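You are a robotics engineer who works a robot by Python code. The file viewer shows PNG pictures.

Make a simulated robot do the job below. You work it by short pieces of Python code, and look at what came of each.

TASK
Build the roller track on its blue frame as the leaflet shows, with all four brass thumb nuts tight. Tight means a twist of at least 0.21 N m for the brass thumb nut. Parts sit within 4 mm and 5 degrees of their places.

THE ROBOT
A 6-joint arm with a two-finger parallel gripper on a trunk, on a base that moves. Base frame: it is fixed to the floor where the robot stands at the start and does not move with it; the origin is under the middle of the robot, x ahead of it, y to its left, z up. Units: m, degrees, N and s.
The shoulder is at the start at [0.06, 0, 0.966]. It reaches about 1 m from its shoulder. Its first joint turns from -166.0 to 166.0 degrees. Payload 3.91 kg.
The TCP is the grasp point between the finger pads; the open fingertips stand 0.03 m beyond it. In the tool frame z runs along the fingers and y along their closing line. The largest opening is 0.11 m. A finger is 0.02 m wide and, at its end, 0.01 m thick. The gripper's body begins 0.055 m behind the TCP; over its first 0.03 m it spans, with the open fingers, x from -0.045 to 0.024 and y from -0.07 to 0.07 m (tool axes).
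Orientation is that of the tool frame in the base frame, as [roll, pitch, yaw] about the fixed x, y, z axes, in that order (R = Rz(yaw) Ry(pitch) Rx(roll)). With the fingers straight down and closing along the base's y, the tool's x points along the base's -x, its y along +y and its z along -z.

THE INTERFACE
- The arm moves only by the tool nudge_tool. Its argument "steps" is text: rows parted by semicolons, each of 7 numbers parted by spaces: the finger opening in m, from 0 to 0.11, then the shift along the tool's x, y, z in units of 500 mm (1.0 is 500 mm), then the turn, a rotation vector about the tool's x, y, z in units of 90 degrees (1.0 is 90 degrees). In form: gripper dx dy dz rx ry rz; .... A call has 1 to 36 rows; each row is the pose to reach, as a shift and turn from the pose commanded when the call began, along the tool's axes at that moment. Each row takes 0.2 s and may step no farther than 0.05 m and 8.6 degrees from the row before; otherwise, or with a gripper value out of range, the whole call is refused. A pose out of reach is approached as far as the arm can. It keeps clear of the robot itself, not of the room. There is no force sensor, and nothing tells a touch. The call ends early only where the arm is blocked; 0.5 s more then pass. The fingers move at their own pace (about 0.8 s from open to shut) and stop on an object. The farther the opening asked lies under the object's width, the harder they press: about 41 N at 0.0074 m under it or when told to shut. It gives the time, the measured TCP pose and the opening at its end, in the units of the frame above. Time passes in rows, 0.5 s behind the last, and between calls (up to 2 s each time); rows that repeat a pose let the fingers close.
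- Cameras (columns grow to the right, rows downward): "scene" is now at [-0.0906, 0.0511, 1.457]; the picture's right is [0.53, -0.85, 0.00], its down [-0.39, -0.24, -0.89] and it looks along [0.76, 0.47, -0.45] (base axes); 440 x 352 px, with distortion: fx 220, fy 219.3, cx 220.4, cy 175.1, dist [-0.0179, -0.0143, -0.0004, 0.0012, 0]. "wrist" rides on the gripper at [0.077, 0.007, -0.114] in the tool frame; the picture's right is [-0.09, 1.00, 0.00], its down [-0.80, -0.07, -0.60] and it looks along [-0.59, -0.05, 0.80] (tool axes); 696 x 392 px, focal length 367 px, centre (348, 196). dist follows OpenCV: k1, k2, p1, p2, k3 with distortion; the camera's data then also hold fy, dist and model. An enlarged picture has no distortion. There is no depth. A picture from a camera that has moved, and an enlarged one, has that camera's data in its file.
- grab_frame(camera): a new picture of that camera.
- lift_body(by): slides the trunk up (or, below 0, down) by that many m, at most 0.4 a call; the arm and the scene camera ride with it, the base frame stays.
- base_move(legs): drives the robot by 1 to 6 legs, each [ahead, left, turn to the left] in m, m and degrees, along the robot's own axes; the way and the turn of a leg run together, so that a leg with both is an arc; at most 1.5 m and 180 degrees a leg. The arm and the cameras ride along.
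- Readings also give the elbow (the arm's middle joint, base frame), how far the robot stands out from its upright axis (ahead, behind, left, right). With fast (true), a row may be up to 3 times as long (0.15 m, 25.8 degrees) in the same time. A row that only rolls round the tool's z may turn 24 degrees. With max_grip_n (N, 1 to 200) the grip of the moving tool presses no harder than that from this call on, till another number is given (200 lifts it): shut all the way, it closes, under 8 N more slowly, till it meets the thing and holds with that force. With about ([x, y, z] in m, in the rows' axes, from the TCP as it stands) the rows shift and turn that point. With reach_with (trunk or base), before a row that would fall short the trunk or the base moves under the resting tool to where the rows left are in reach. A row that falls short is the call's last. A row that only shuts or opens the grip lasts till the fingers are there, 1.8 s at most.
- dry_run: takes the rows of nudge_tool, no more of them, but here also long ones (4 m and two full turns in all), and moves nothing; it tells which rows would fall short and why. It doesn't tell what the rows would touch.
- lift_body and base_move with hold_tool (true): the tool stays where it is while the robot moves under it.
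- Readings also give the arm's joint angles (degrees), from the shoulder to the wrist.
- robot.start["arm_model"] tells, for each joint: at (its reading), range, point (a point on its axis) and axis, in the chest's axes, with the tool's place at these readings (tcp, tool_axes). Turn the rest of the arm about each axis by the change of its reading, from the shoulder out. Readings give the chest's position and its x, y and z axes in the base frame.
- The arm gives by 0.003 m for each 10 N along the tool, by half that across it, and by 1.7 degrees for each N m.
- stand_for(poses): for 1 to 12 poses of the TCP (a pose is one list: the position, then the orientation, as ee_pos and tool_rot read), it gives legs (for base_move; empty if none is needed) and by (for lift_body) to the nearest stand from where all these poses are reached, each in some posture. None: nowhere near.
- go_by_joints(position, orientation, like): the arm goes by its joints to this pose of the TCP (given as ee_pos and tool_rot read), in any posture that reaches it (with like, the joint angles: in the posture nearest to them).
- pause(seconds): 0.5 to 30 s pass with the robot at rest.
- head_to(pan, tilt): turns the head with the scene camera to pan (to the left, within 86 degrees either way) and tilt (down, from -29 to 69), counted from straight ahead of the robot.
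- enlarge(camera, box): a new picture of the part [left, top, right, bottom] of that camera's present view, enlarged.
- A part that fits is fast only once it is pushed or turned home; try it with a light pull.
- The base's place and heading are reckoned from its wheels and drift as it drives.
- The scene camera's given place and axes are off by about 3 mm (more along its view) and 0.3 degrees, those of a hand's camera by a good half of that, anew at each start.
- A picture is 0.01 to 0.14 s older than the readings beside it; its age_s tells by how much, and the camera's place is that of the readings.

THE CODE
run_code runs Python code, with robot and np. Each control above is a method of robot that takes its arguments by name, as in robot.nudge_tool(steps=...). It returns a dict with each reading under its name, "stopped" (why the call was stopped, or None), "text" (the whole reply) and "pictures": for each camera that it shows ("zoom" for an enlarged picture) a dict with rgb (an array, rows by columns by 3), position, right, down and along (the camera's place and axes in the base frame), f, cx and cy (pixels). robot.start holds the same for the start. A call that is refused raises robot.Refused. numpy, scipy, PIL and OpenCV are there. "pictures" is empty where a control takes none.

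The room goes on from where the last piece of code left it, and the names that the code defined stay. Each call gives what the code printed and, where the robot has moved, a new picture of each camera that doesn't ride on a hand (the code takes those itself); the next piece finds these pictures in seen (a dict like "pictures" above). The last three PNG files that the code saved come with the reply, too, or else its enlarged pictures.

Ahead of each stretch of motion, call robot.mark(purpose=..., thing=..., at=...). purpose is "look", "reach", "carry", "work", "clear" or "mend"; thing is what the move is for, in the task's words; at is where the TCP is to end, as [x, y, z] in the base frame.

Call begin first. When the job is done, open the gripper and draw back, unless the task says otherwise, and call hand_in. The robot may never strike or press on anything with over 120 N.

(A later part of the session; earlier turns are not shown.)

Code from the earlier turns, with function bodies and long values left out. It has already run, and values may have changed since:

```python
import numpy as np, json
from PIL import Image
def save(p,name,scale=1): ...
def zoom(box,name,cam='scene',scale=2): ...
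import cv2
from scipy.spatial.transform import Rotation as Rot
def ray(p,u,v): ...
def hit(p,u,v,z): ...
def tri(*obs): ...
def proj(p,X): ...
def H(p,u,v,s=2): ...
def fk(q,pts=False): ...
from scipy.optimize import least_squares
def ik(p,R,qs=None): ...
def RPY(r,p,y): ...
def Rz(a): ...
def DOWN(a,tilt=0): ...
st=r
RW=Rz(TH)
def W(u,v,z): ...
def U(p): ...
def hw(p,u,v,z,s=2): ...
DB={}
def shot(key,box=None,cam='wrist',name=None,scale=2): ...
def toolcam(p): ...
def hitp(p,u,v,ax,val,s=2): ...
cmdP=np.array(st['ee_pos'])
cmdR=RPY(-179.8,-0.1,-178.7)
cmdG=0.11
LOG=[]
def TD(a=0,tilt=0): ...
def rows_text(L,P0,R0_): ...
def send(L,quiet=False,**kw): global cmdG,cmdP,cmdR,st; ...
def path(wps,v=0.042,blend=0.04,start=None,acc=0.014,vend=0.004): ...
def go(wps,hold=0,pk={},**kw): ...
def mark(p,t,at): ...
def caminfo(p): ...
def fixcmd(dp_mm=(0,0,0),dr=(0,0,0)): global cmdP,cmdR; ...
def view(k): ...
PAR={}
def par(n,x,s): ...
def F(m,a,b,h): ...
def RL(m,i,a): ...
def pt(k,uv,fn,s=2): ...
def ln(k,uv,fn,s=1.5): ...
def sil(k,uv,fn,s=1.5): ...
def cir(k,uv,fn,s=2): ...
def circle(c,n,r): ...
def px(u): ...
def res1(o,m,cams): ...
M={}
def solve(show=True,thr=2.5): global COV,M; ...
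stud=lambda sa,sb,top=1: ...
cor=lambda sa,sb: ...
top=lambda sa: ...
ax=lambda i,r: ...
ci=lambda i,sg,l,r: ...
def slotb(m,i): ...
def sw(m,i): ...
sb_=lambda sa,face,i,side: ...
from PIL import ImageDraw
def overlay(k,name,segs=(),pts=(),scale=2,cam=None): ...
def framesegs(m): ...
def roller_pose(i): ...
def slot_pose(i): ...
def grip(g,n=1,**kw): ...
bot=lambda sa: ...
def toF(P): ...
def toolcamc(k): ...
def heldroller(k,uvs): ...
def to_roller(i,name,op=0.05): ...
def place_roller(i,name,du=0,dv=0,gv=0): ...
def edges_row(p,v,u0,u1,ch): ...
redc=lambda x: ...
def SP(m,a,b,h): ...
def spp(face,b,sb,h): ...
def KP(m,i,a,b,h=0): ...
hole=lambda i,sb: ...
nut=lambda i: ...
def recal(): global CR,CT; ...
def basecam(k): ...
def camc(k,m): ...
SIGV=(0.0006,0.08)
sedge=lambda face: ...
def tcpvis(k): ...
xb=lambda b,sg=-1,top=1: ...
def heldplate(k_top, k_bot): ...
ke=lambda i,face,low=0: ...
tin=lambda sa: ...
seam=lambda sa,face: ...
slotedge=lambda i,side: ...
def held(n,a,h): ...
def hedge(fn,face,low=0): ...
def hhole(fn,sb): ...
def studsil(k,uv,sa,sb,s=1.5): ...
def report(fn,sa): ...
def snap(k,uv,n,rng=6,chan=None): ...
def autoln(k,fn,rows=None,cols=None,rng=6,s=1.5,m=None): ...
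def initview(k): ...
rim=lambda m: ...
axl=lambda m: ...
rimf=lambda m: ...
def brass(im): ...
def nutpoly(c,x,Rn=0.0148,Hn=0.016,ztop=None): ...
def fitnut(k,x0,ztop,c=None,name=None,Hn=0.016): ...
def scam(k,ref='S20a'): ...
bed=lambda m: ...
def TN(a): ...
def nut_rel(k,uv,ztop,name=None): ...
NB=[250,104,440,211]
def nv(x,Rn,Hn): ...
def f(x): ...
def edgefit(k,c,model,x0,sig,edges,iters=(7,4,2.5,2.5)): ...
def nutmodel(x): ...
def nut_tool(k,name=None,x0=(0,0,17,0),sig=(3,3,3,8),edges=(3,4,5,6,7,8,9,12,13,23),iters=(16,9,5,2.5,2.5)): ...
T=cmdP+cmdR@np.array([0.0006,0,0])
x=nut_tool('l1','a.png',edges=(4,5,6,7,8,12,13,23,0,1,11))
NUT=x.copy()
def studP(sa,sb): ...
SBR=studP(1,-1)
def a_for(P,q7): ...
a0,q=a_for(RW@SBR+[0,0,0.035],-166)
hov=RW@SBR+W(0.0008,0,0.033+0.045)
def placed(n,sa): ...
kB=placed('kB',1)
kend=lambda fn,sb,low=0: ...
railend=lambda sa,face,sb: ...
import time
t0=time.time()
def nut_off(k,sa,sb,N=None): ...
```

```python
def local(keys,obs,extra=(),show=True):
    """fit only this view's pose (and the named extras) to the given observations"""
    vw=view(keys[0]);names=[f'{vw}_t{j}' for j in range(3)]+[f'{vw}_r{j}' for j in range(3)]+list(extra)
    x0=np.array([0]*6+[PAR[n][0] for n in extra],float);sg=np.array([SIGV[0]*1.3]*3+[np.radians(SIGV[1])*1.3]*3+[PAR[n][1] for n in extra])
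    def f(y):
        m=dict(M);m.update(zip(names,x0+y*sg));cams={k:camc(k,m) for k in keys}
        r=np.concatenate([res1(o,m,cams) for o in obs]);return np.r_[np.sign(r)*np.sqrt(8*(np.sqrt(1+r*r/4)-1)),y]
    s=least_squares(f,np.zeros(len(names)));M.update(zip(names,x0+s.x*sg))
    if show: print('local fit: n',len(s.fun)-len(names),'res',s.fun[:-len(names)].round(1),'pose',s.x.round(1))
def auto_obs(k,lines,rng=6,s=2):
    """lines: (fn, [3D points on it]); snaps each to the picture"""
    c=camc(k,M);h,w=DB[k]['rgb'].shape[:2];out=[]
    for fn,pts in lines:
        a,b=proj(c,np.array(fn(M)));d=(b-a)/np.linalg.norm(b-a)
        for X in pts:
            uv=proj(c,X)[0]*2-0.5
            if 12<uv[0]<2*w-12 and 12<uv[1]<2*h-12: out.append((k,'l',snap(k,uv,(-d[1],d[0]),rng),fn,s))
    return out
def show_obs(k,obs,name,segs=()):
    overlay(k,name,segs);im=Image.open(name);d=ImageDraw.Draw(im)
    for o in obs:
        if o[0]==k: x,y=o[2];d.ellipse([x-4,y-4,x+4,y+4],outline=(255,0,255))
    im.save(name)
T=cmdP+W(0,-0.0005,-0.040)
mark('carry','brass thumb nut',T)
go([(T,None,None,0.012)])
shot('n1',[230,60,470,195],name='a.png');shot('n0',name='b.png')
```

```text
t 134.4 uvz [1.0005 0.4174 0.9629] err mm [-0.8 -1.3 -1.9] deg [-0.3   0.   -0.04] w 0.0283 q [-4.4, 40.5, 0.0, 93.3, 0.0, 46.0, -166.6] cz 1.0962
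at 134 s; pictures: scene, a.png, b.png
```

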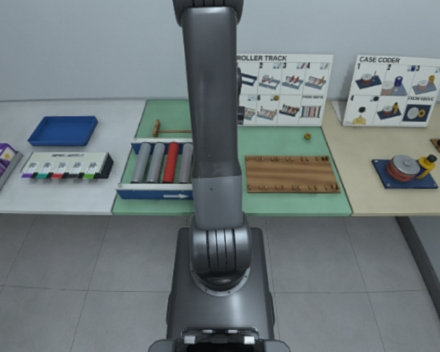

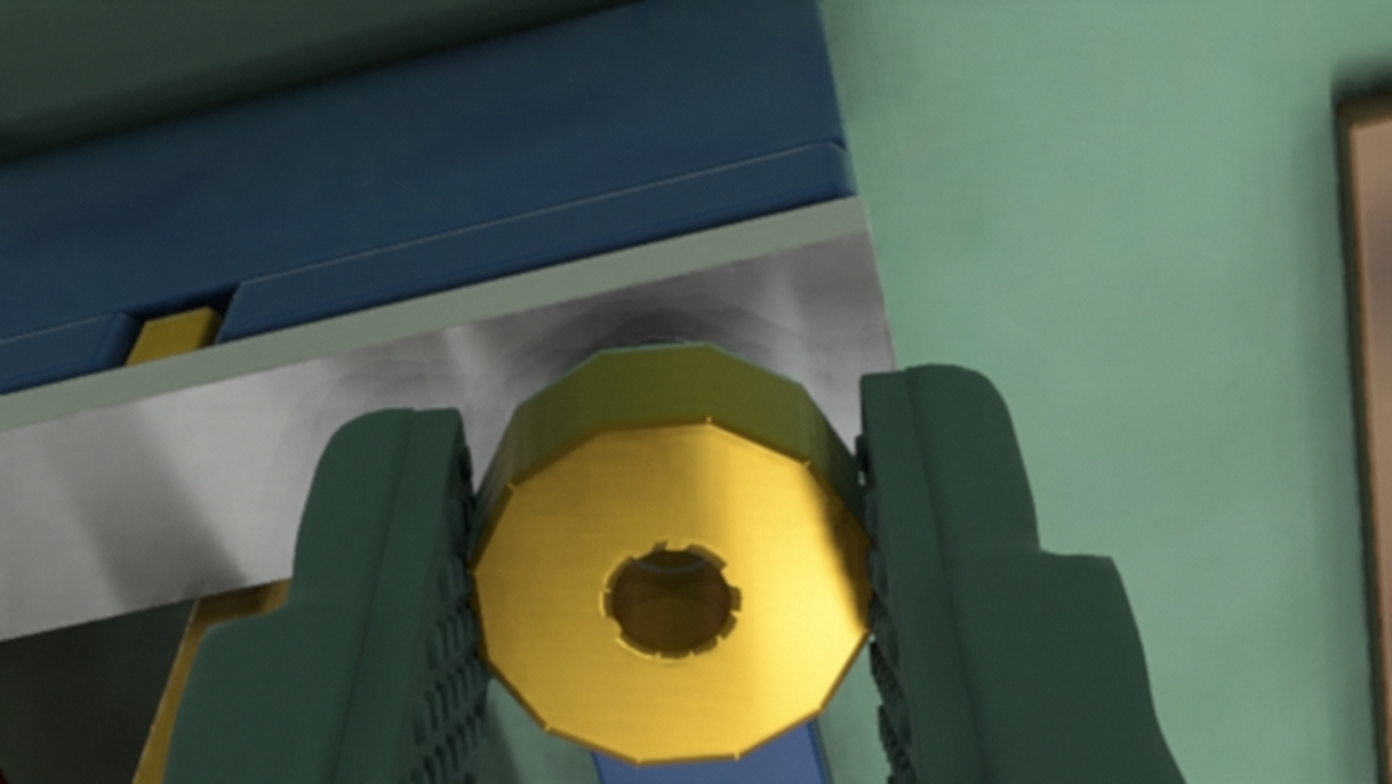

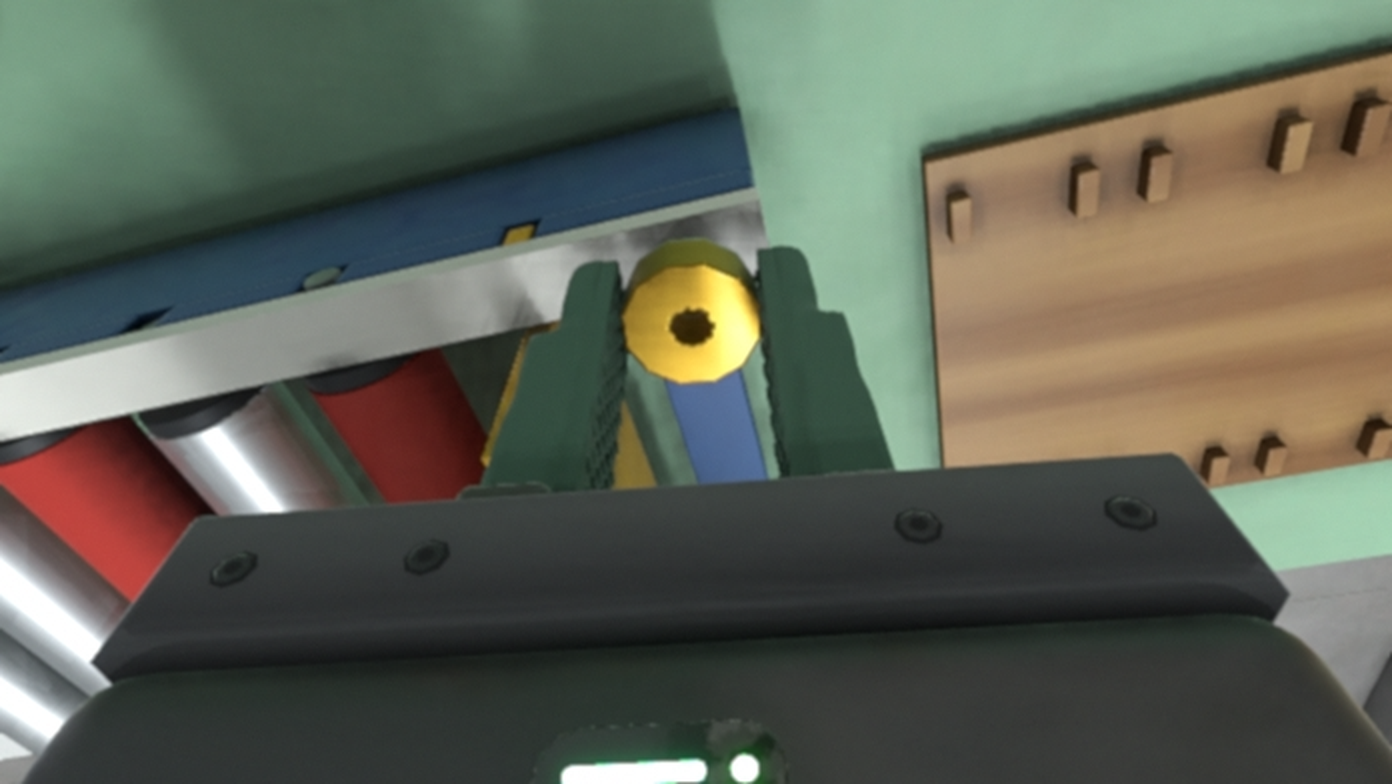

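```python
def tie(k0,uv0,z,k1,uv1,s=2):
    X=hit(camc(k0,M),*px(uv0),z);return (k1,'p',uv1,lambda m:X,s)
zk=M['zt']+M['H']+M['Tk'];zsl=M['zt']+M['H']-M['D']
obs=[tie('m1',(944,237),zk,'n1',(868,231)),tie('m1',(227,339),zsl,'n1',(210,307)),tie('m1',(160,354),zsl,'n1',(147,321)),tie('m1',(262,309),zsl,'n1',(242,280)),tie('m0',(902,122),M['zt']+0.008,'n0',(922,157),2),tie('m0',(738,75),M['zt'],'n0',(738,108),2)]
obs+=[('n1','l',snap('n1',uv,(0.2,1),3),hedge(kB,*a),2) for uv,a in [((20,425),(1,)),((20,390),(1,1)),((820,205),(1,1)),((20,636),(-1,))]]
obs+=[('n1','l',snap('n1',(888,320),(1,-.2),3),kend(kB,-1),2),('n1','l',snap('n1',(825,30),(1,-.2),3),railend(1,1,-1),2),('n1','l',snap('n1',(598,768),(1,-.2),3),xb('bi'),2.5),('n0','l',snap('n0',(10,438),(0.2,1),3),hedge(kB,-1),2)]
local(['n1','n0'],obs);d=nut_off('n1',1,-1)
```

```text
local fit: n 20 res [ 0.5 -0.6 -0.3  0.3  0.6  0.  -0.6  0.6  0.8  1.3 -0.4 -0.3 -0.6  0.5
 -0.3 -0.1 -0.2 -0.5 -0.1  0.1] pose [ 0.7  0.3 -0.4 -0.4  0.3 -0.4]
nut underside minus stud top (u,v,z) mm [-0.84 -1.58  3.2 ] tcp-cmd [-1.3 -1.3 -1.1] tilt [-0.01  0.02]
at 134 s; pictures: none, as the robot has not moved
```

```python
def track(k0,k1,pts,half=14,search=45):
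    """template-track 2x-px points from one picture to another of the same box"""
    a=DB[k0]['rgb'].astype(np.float32);b=DB[k1]['rgb'].astype(np.float32);out=[]
    for uv in pts:
        x,y=int(round(uv[0]/2)),int(round(uv[1]/2));t=a[max(y-half,0):y+half+1,max(x-half,0):x+half+1];ox,oy=max(x-half,0),max(y-half,0)
        x0,y0=max(ox-search,0),max(oy-search,0);s=cv2.matchTemplate(b[y0:y+half+1+search,x0:x+half+1+search],t,cv2.TM_CCOEFF_NORMED);j,i=np.unravel_index(s.argmax(),s.shape)
        sub=lambda m,z,p:0.5*(m-p)/(m-2*z+p)
        dx=sub(*s[j,i-1:i+2]) if 0<i<s.shape[1]-1 else 0;dy=sub(*s[j-1:j+2,i]) if 0<j<s.shape[0]-1 else 0
        out.append((uv[0]+2*(x0+i+dx-ox),uv[1]+2*(y0+j+dy-oy),float(s.max())))
    return out
def retie(k0,k1,pts,s=1.5):
    tr=track(k0,k1,[p[0] for p in pts]);print(np.round(tr,2).tolist())
    return [tie(k0,p[0],p[1],k1,t[:2],s) for p,t in zip(pts,tr) if t[2]>0.8]
mark('carry','brass thumb nut',cmdP+W(0.0008,0.0008,-0.004))
send([(cmdP+W(du,dv,-dz),cmdR,cmdG) for du,dv,dz in [(0.0004,0.0004,0.0005),(0.0008,0.0008,0.001),(0.0008,0.0008,0.002)]])
shot('o1',[230,60,470,195],name='a.png');shot('o0')
PT1=[((868,231),zk),((210,307),zsl),((147,321),zsl),((242,280),zsl),((1342,108),M['zt']+.008)]
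local(['o1'],retie('n1','o1',PT1));d=nut_off('o1',1,-1)
```

```text
t 135.3 uvz [1.0014 0.4176 0.9607] err mm [-0.8 -1.9 -2.1] deg [-0.3   0.   -0.04] w 0.0283 q [-4.7, 40.9, 0.0, 93.2, 0.0, 45.7, -166.3] cz 1.0961  
[[897.79, 246.51, 0.97], [230.28, 321.35, 0.99], [166.38, 334.84, 1.0], [262.47, 294.27, 0.99], [1362.0, 120.34, 0.91]]
local fit: n 10 res [-1.  -0.1 -0.2 -0.   0.1  0.4  0.  -0.   1.3 -0.2] pose [-1.   0.6 -1.2  0.   0.7 -0.1]
nut underside minus stud top (u,v,z) mm [0.15 0.42 1.2 ] tcp-cmd [-1.1  0.  -1.1] tilt [ 0.08 -0.06]
at 135 s; pictures: scene, a.png
```

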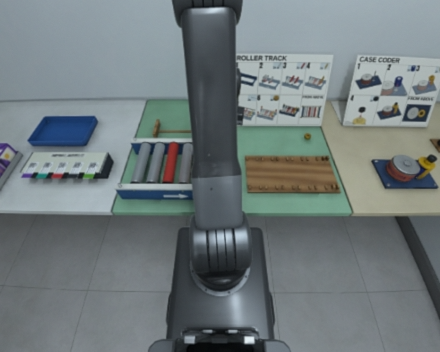

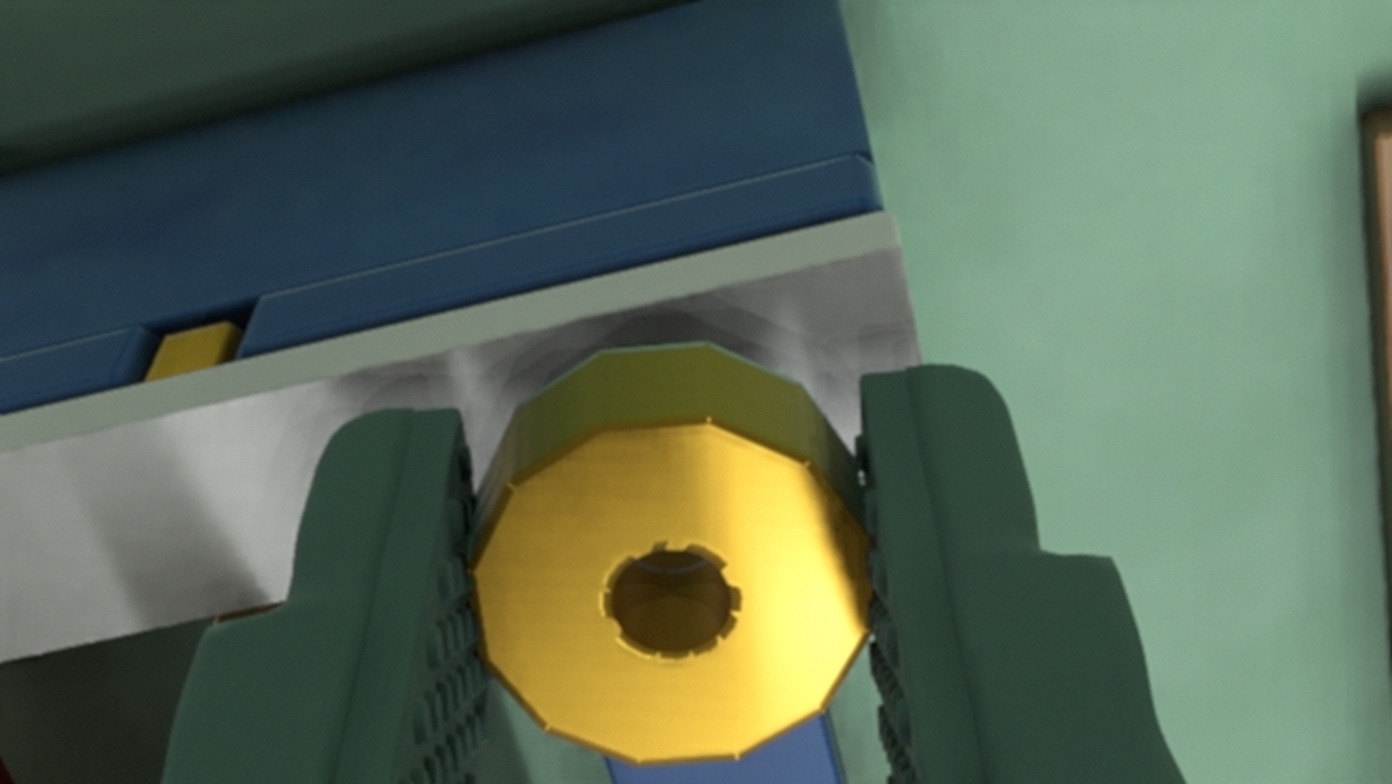

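```python
mark('carry','brass thumb nut',cmdP+W(0,0,-0.005))
send([(cmdP+W(0,0,-dz),cmdR,cmdG) for dz in (0.001,0.0025,0.004,0.005)])
shot('p1',[230,60,470,195],name='a.png');shot('p2',NB)
local(['p1'],retie('n1','p1',PT1));x=nut_tool('p2',x0=NUT,edges=(4,5,6,7,8,12,13,23,0,1,11),iters=(6,3,2.5));d=nut_off('p1',1,-1,x)
```

```text
t 136.4 uvz [1.0012 0.419  0.9569] err mm [-1.  -0.5 -0.9] deg [-0.3   0.   -0.04] w 0.0283 q [-4.7, 41.3, 0.0, 93.4, 0.0, 45.2, -166.3] cz 1.0961  
[[901.76, 265.02, 0.97], [222.1, 338.84, 0.99], [156.71, 352.94, 1.0], [254.25, 311.83, 0.99], [1362.0, 136.59, 0.64]]
local fit: n 8 res [-0.  -0.1 -0.3  0.1  0.1  0.2  0.2 -0.2] pose [ 0.2  0.6  0.2 -0.3  0.1 -0.1]
nut in tool: x -1.80 y -0.50 ztop 20.53 phase 0.39  (res 0.39 px, n 28)
nut underside minus stud top (u,v,z) mm [-1.68  1.02 -6.24] tcp-cmd [-1.5  0.1 -0.8] tilt [0.05 0.02]
at 136 s; pictures: scene, a.png
```

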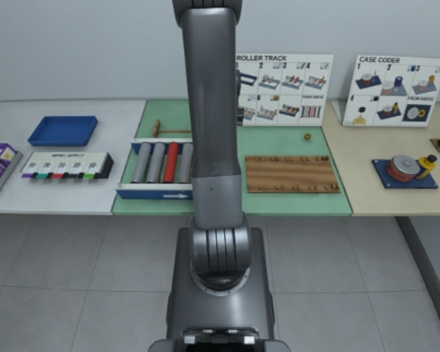

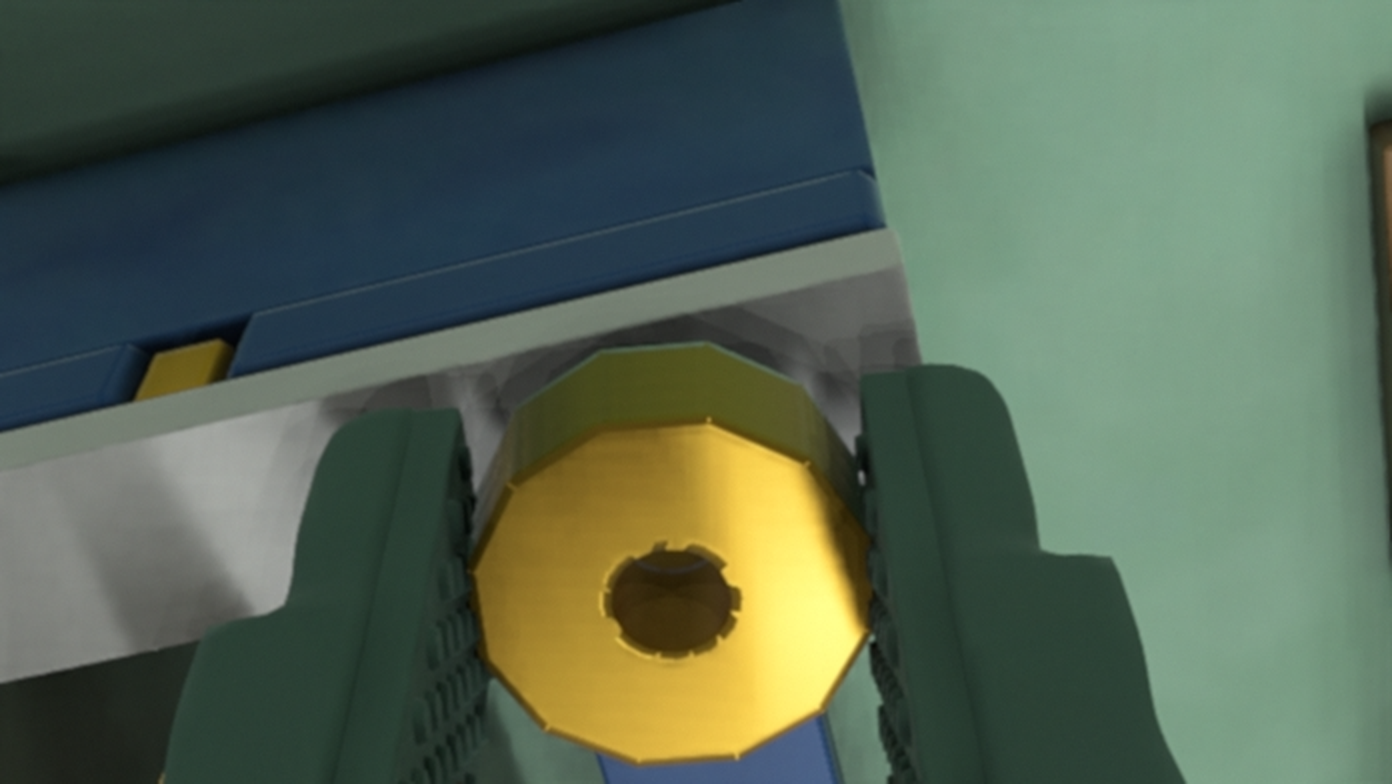

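```python
mark('carry','brass thumb nut',cmdP+W(0,0,-0.003))
send([(cmdP+W(0,0,-dz),cmdR,cmdG) for dz in (0.001,0.002,0.003)])
shot('q1',[230,60,470,195],name='a.png')
PT1=PT1[:4]
local(['q1'],retie('n1','q1',PT1));d=nut_off('q1',1,-1);print('nut px',track('n1','q1',[(708,422),(670,603)],half=25))
```

```text
t 137.1 uvz [1.0003 0.42   0.9546] err mm [-1.8  0.5 -0.2] deg [-0.3   0.   -0.04] w 0.0283 q [-4.7, 41.6, 0.0, 93.4, 0.0, 44.8, -166.3] cz 1.0961  
[[905.66, 280.85, 0.95], [216.95, 353.44, 0.99], [150.62, 367.25, 1.0], [250.36, 324.99, 0.98]]
local fit: n 8 res [-0.1 -0.5 -0.1 -0.2  0.4  0.2 -0.1  0.3] pose [ 0.6 -1.2  0.2  0.3  0.4 -0.3]
nut underside minus stud top (u,v,z) mm [-0.07  0.56 -6.19] tcp-cmd [-1.4  0.1 -0.5] tilt [ 0.12 -0.07]
nut px [(np.float64(707.9240384399891), np.float64(421.9276150614023), 0.9981017112731934), (np.float64(669.9795793797821), np.float64(603.0693955123425), 0.9848760366439819)]
at 137 s; pictures: scene, a.png
```

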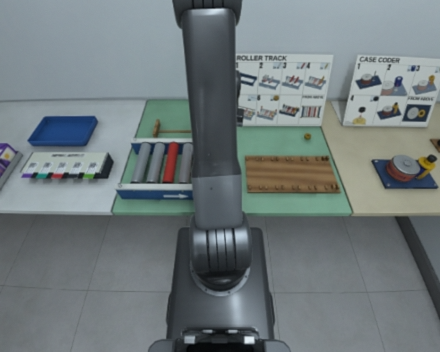

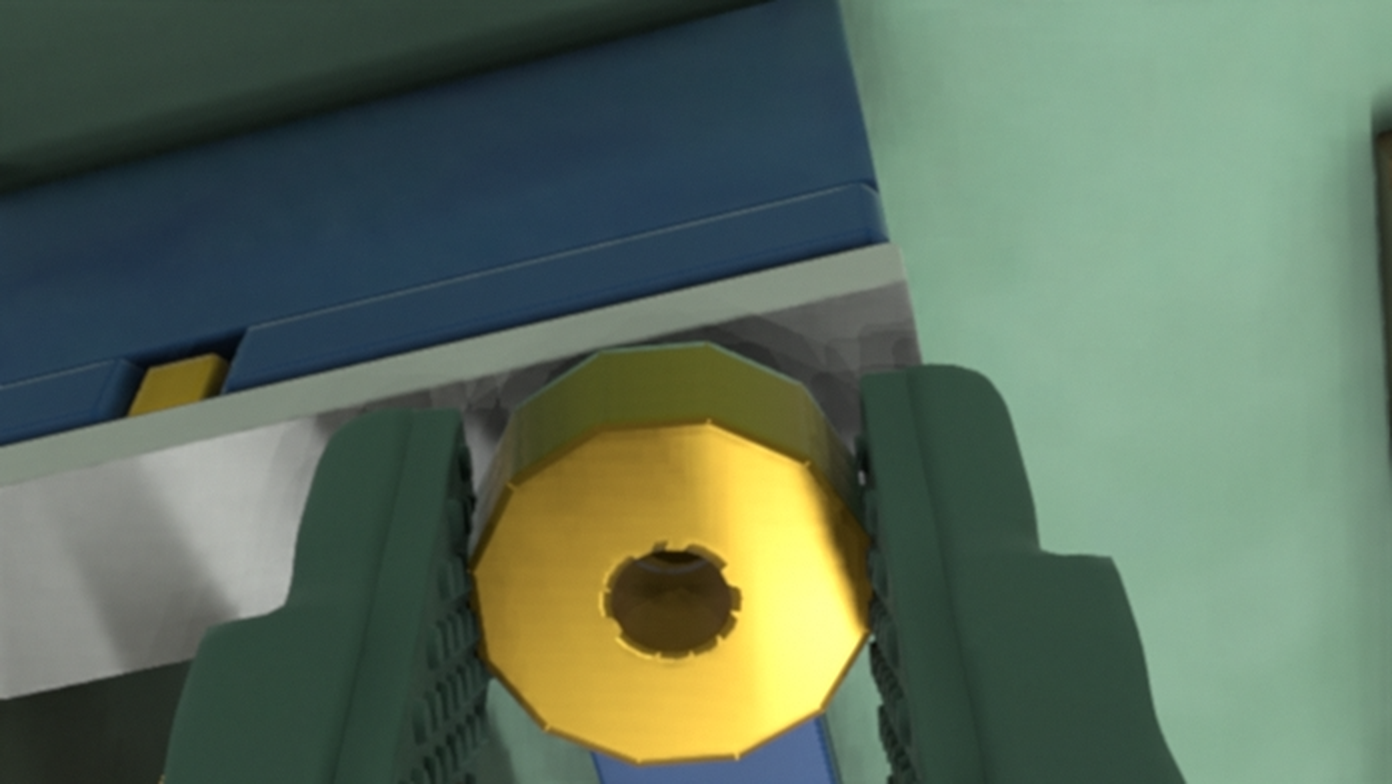

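```python
mark('carry','brass thumb nut',cmdP+W(0,0,-0.0035))
send([(cmdP+W(0.0002,-0.0001,-dz),cmdR,cmdG) for dz in (0.001,0.0022,0.0035)])
shot('r1',[230,60,470,195],name='a.png')
local(['r1'],retie('n1','r1',PT1));d=nut_off('r1',1,-1);print('nut px',track('n1','r1',[(708,422),(670,603)],half=25))
```

```text
t 138.0 uvz [1.0012 0.4199 0.9503] err mm [-1.1  0.5 -1. ] deg [-0.28  0.1  -0.04] w 0.0284 q [-4.6, 42.1, 0.0, 93.6, 0.0, 44.2, -166.3] cz 1.0961  
[[903.7, 299.36, 0.92], [202.06, 370.71, 0.99], [134.51, 385.1, 1.0], [235.3, 341.88, 0.99]]
local fit: n 8 res [-0.1 -0.4 -0.2 -0.1  0.3  0.   0.2  0.4] pose [ 1.3 -0.2  0.4 -0.1  0.7 -0.2]
nut underside minus stud top (u,v,z) mm [ -0.5    0.11 -10.52] tcp-cmd [-1.9 -0.2 -1.3] tilt [-0.04 -0.02]
nut px [(np.float64(712.3014216125011), np.float64(415.8374143689871), 0.9932736754417419), (np.float64(681.5548878610134), np.float64(609.0947104766965), 0.6045904755592346)]
at 138 s; pictures: scene, a.png
```

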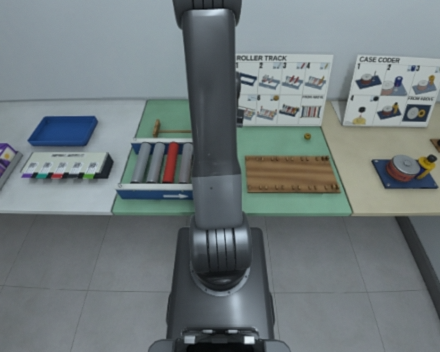

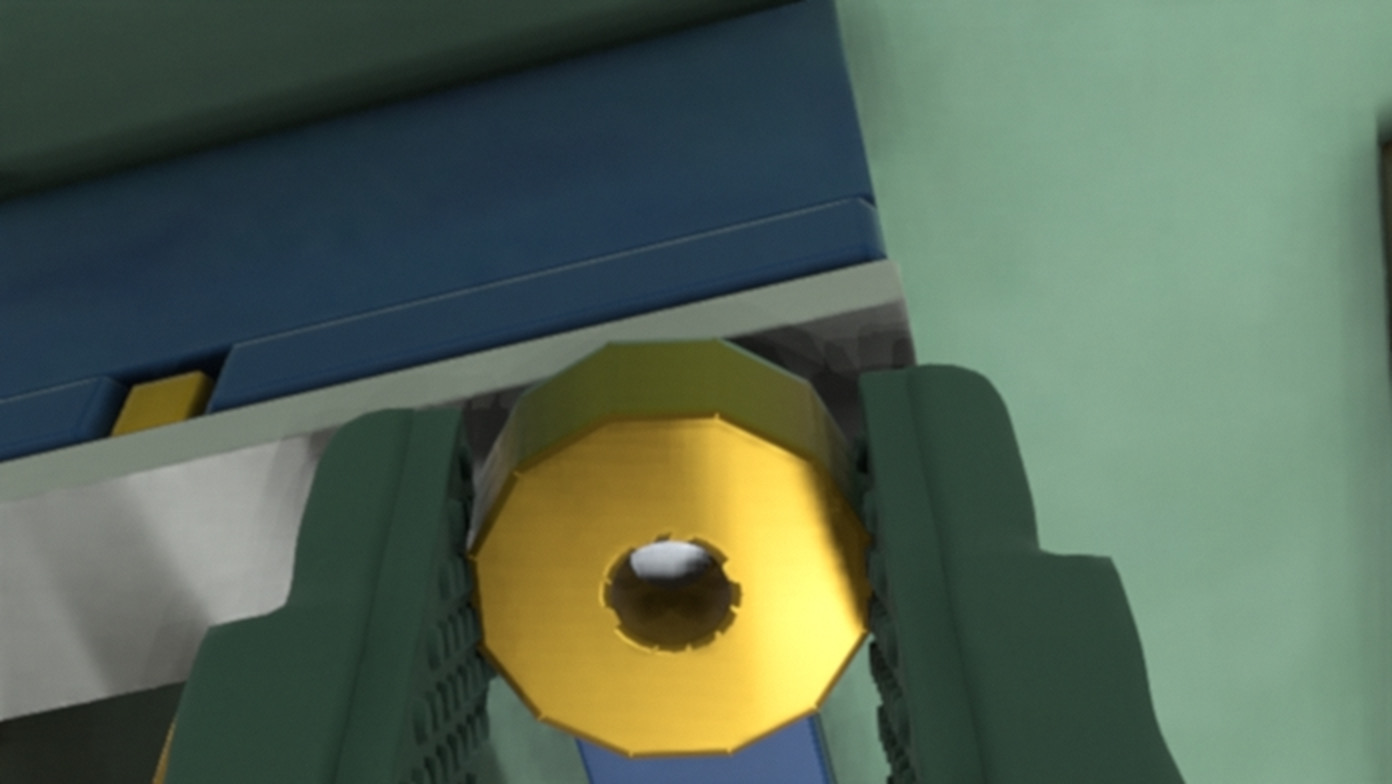

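```python
def roll_rows(rows,**kw):
    """rows: (opening, dz along the tool in m, roll in degrees, clockwise from above)"""
    global cmdP,cmdR,cmdG,st
    r=robot.nudge_tool(steps='; '.join('%.4f 0 0 %.6f 0 0 %.6f'%(g,z/0.5,a/90) for g,z,a in rows),**kw)
    g,z,a=rows[-1];cmdP=cmdP+cmdR[:,2]*z;cmdR=cmdR@Rz(a);cmdG=g;st=r;LOG.append((cmdP,cmdR,r))
    e=U(np.array(r['ee_pos'])-cmdP);er=U(Rot.from_matrix(RPY(*r['tool_rot'])@cmdR.T).as_rotvec(degrees=True))
    print('t',r['t'],'uvz',U(r['ee_pos']),'err mm',(e*1000).round(1),'deg',er.round(2),'w',r['gripper_width'],'q7',r['joint angles'][6],'STOP' if r['stopped'] else '',r['stopped'] or '')
    if r['stopped']: print(r['text'])
    return r
def sweep(total,step=23.0):
    n=int(np.ceil(abs(total)/step))+2;w=np.ones(n);w[0]=w[-1]=0.35;w[1]=w[-2]=0.75 if n>4 else 1
    return np.cumsum(w)/w.sum()*total
mark('work','brass thumb nut',cmdP)
A_=sweep(330)
try: roll_rows([(0.0,0.00125*a/360,a) for a in A_])
except robot.Refused as e: print('refused',e)
shot('s1',[230,60,470,195],name='a.png');shot('s0',name='b.png')
```

```text
t 141.8 uvz [1.0013 0.419  0.9493] err mm [-1.1 -0.4 -0.9] deg [-0.26  0.32  0.16] w 0.0272 q7 163.7
at 142 s; pictures: scene, a.png, b.png
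```

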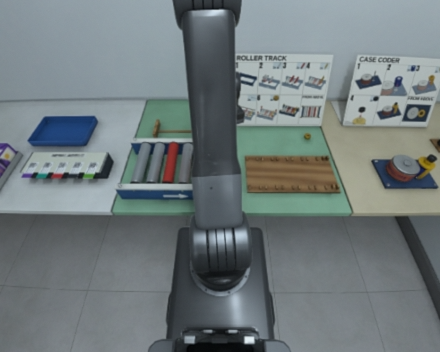

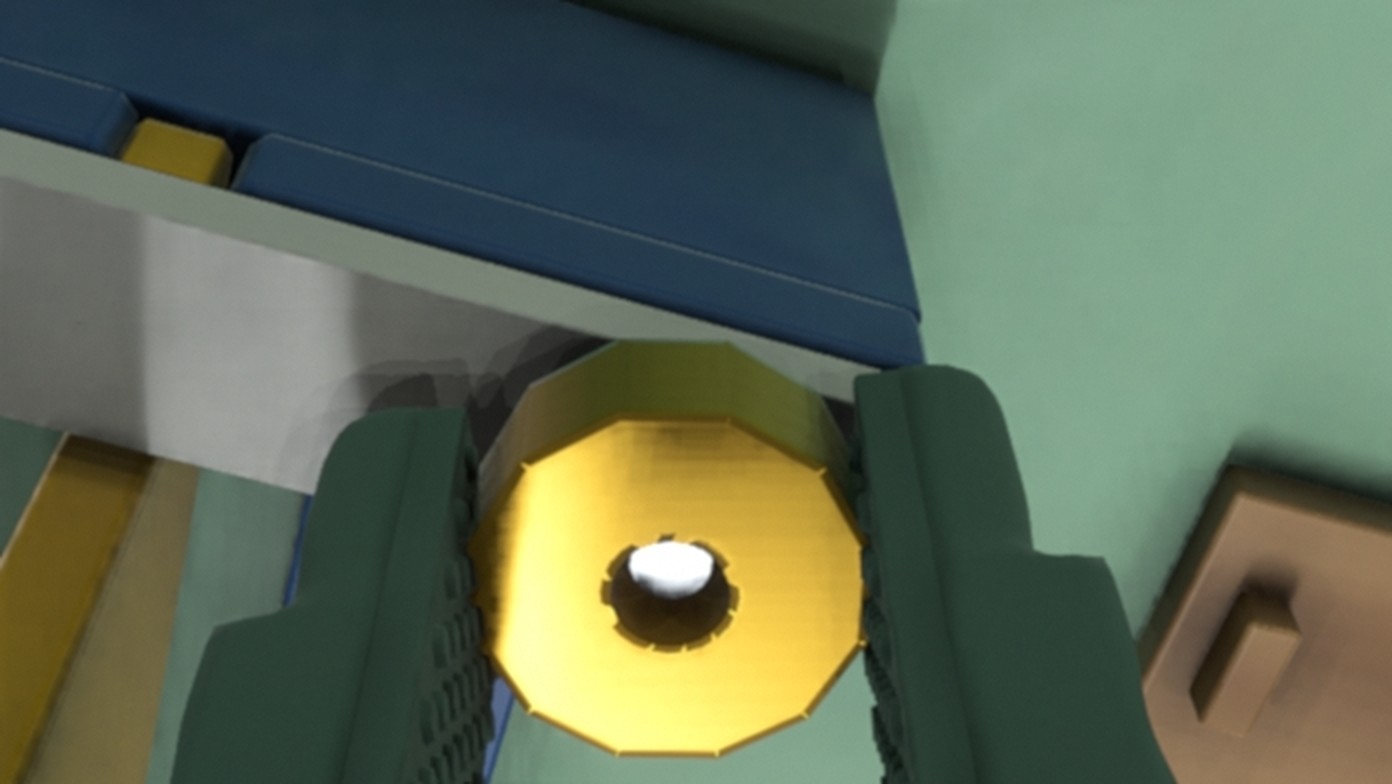

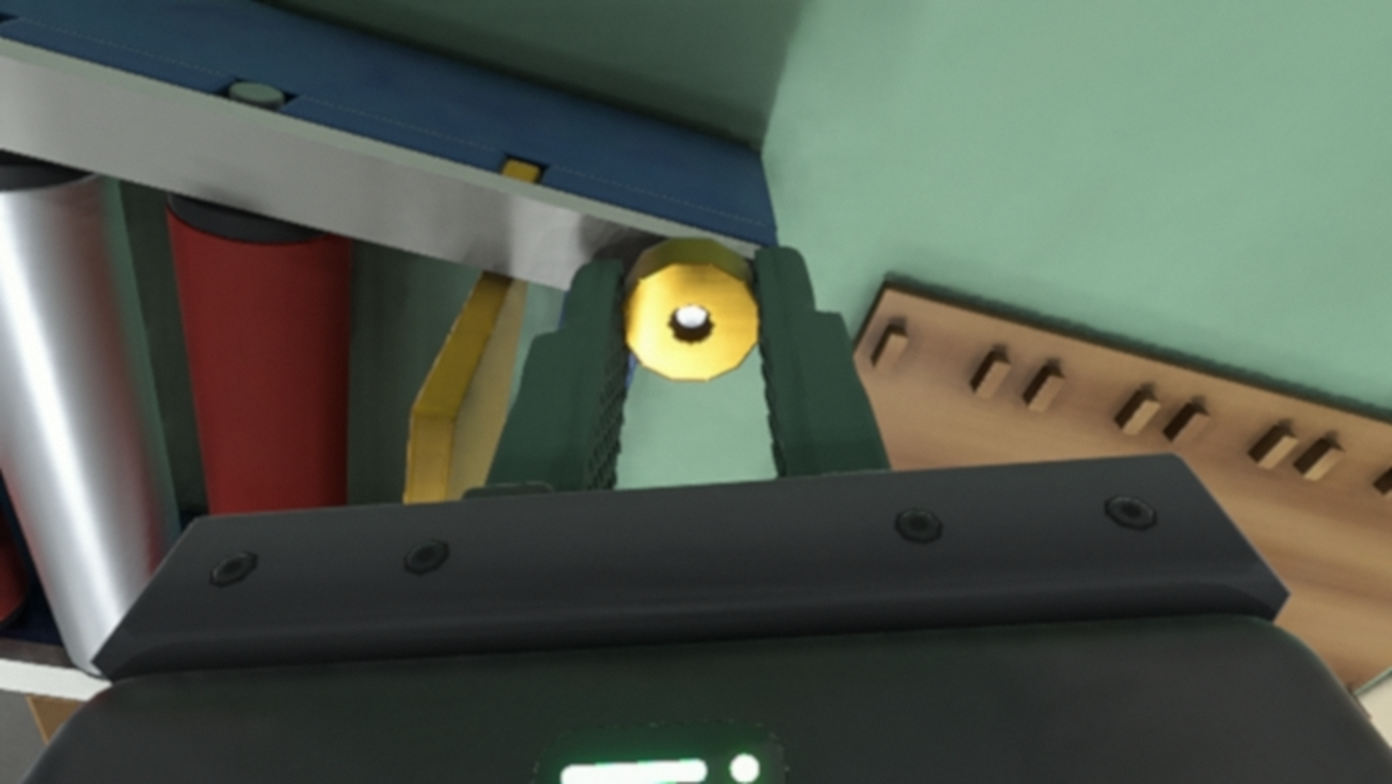

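```python
ZB=[316,140,378,175]
shot('s2',ZB,name='a.png')
obs=[('s1','p',(874,95),lambda m:F(m,m['A']+m['T']/2,-m['L'],0),2.5),tie('m1',(227,339),zsl,'s1',(226,140)),tie('m1',(160,354),zsl,'s1',(148,118)),tie('m0',(902,122),M['zt']+0.008,'s0',(884,284),3)]
obs+=[('s1','l',snap('s1',uv,(-0.2,1),3),hedge(kB,*a),2) for uv,a in [((20,133),(1,1)),((830,358),(1,1)),((20,423),(-1,)),((290,489),(-1,))]]+[('s1','l',(880,305),seam(1,1),2),('s1','l',(30,65),seam(1,1),2),('s1','l',snap('s1',(908,250),(1,-.2),3),railend(1,1,-1),2),('s0','l',snap('s0',(20,152),(-0.2,1),3),hedge(kB,-1),2)]
local(['s1','s0'],obs);d=nut_off('s1',1,-1)
P_,R_=tcpvis('s1');print('stud top in tool',R_.T@(studP(1,-1)-P_))
for k,uv in [('n1',(670,603)),('r1',(672,595)),('s1',(670,595))]: print(k,hitp(toolcamc(k),uv[0]+.5,uv[1]+.5,2,0.0172))
```

```text
local fit: n 16 res [-0.1 -0.3 -1.3  0.2  0.8  0.2  0.9  0.8  0.3 -0.2 -0.3 -0.6 -0.5  1.2
  0.6 -0.5] pose [ 1.3 -0.4 -0.   0.2  1.  -0.4]
nut underside minus stud top (u,v,z) mm [ -0.28  -0.1  -11.18] tcp-cmd [-1.5 -0.4 -0.8] tilt [-0.15  0.  ]
stud top in tool [ 0.0002 -0.0002  0.0224]
n1 [-0.0003 -0.0004  0.0172]
r1 [ 0.0004 -0.0002  0.0172]
s1 [ 0.0004 -0.0003  0.0172]
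at 142 s; pictures: a.png
```

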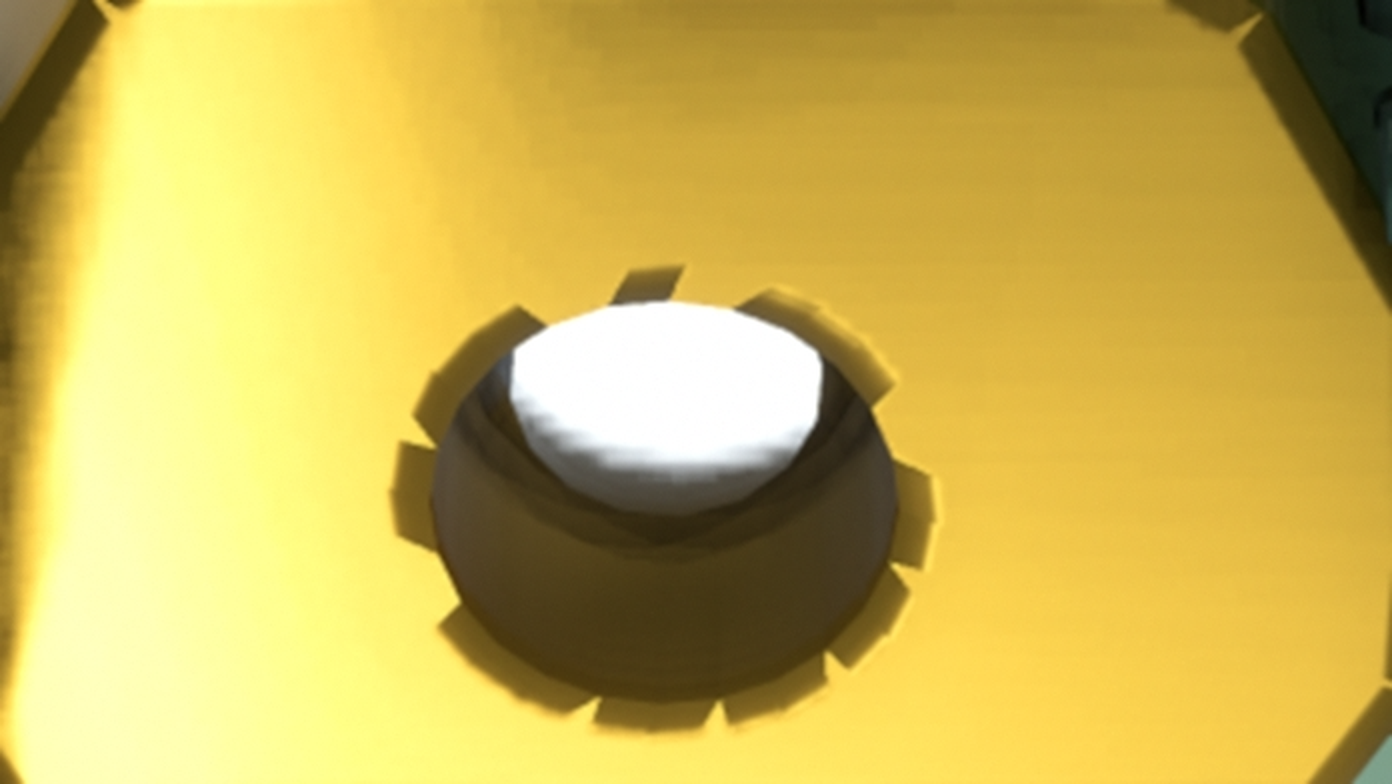

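```python
mark('work','brass thumb nut',cmdP)
roll_rows([(0.037,0,0)]+[(0.037,0,a) for a in sweep(-325)])
shot('t1',[230,60,470,195],name='a.png');shot('t2',ZB,name='b.png')
```

```text
t 146.0 uvz [1.0025 0.4188 0.9499] err mm [ 0.1 -0.6 -0.3] deg [-0.38  0.12  0.36] w 0.0374 q7 -161.6
at 146 s; pictures: scene, a.png, b.png
```

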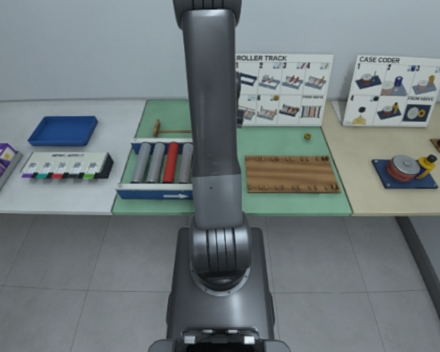

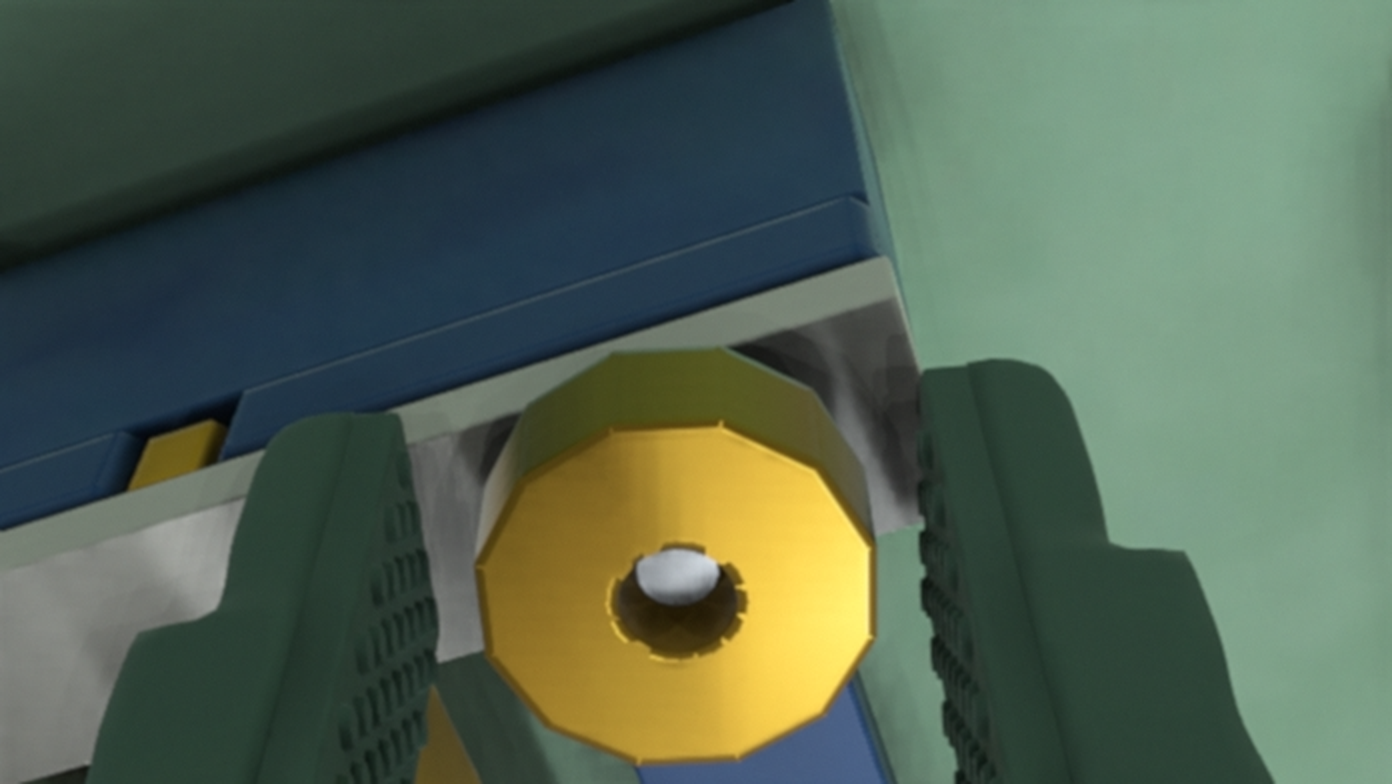

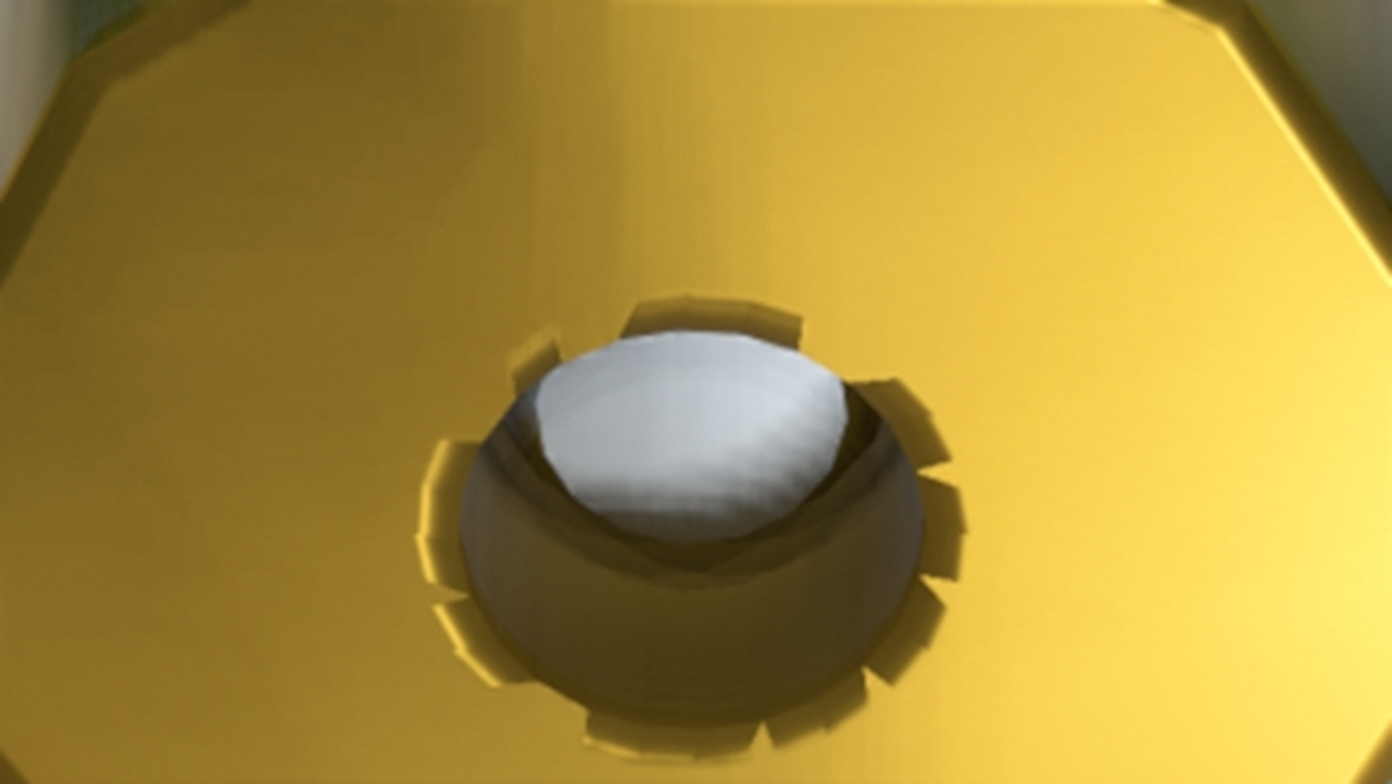

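```python
mark('work','brass thumb nut',cmdP)
roll_rows([(0.0,0,0)]+[(0.0,0.00125*a/360,a) for a in sweep(330)])
shot('u1',[230,60,470,195],name='a.png');shot('u2',ZB,name='b.png')
```

```text
t 150.8 uvz [1.0005 0.4188 0.9486] err mm [-1.8 -0.6 -0.4] deg [-0.07  0.47 -0.04] w 0.0275 q7 168.6
at 151 s; pictures: scene, a.png, b.png
```

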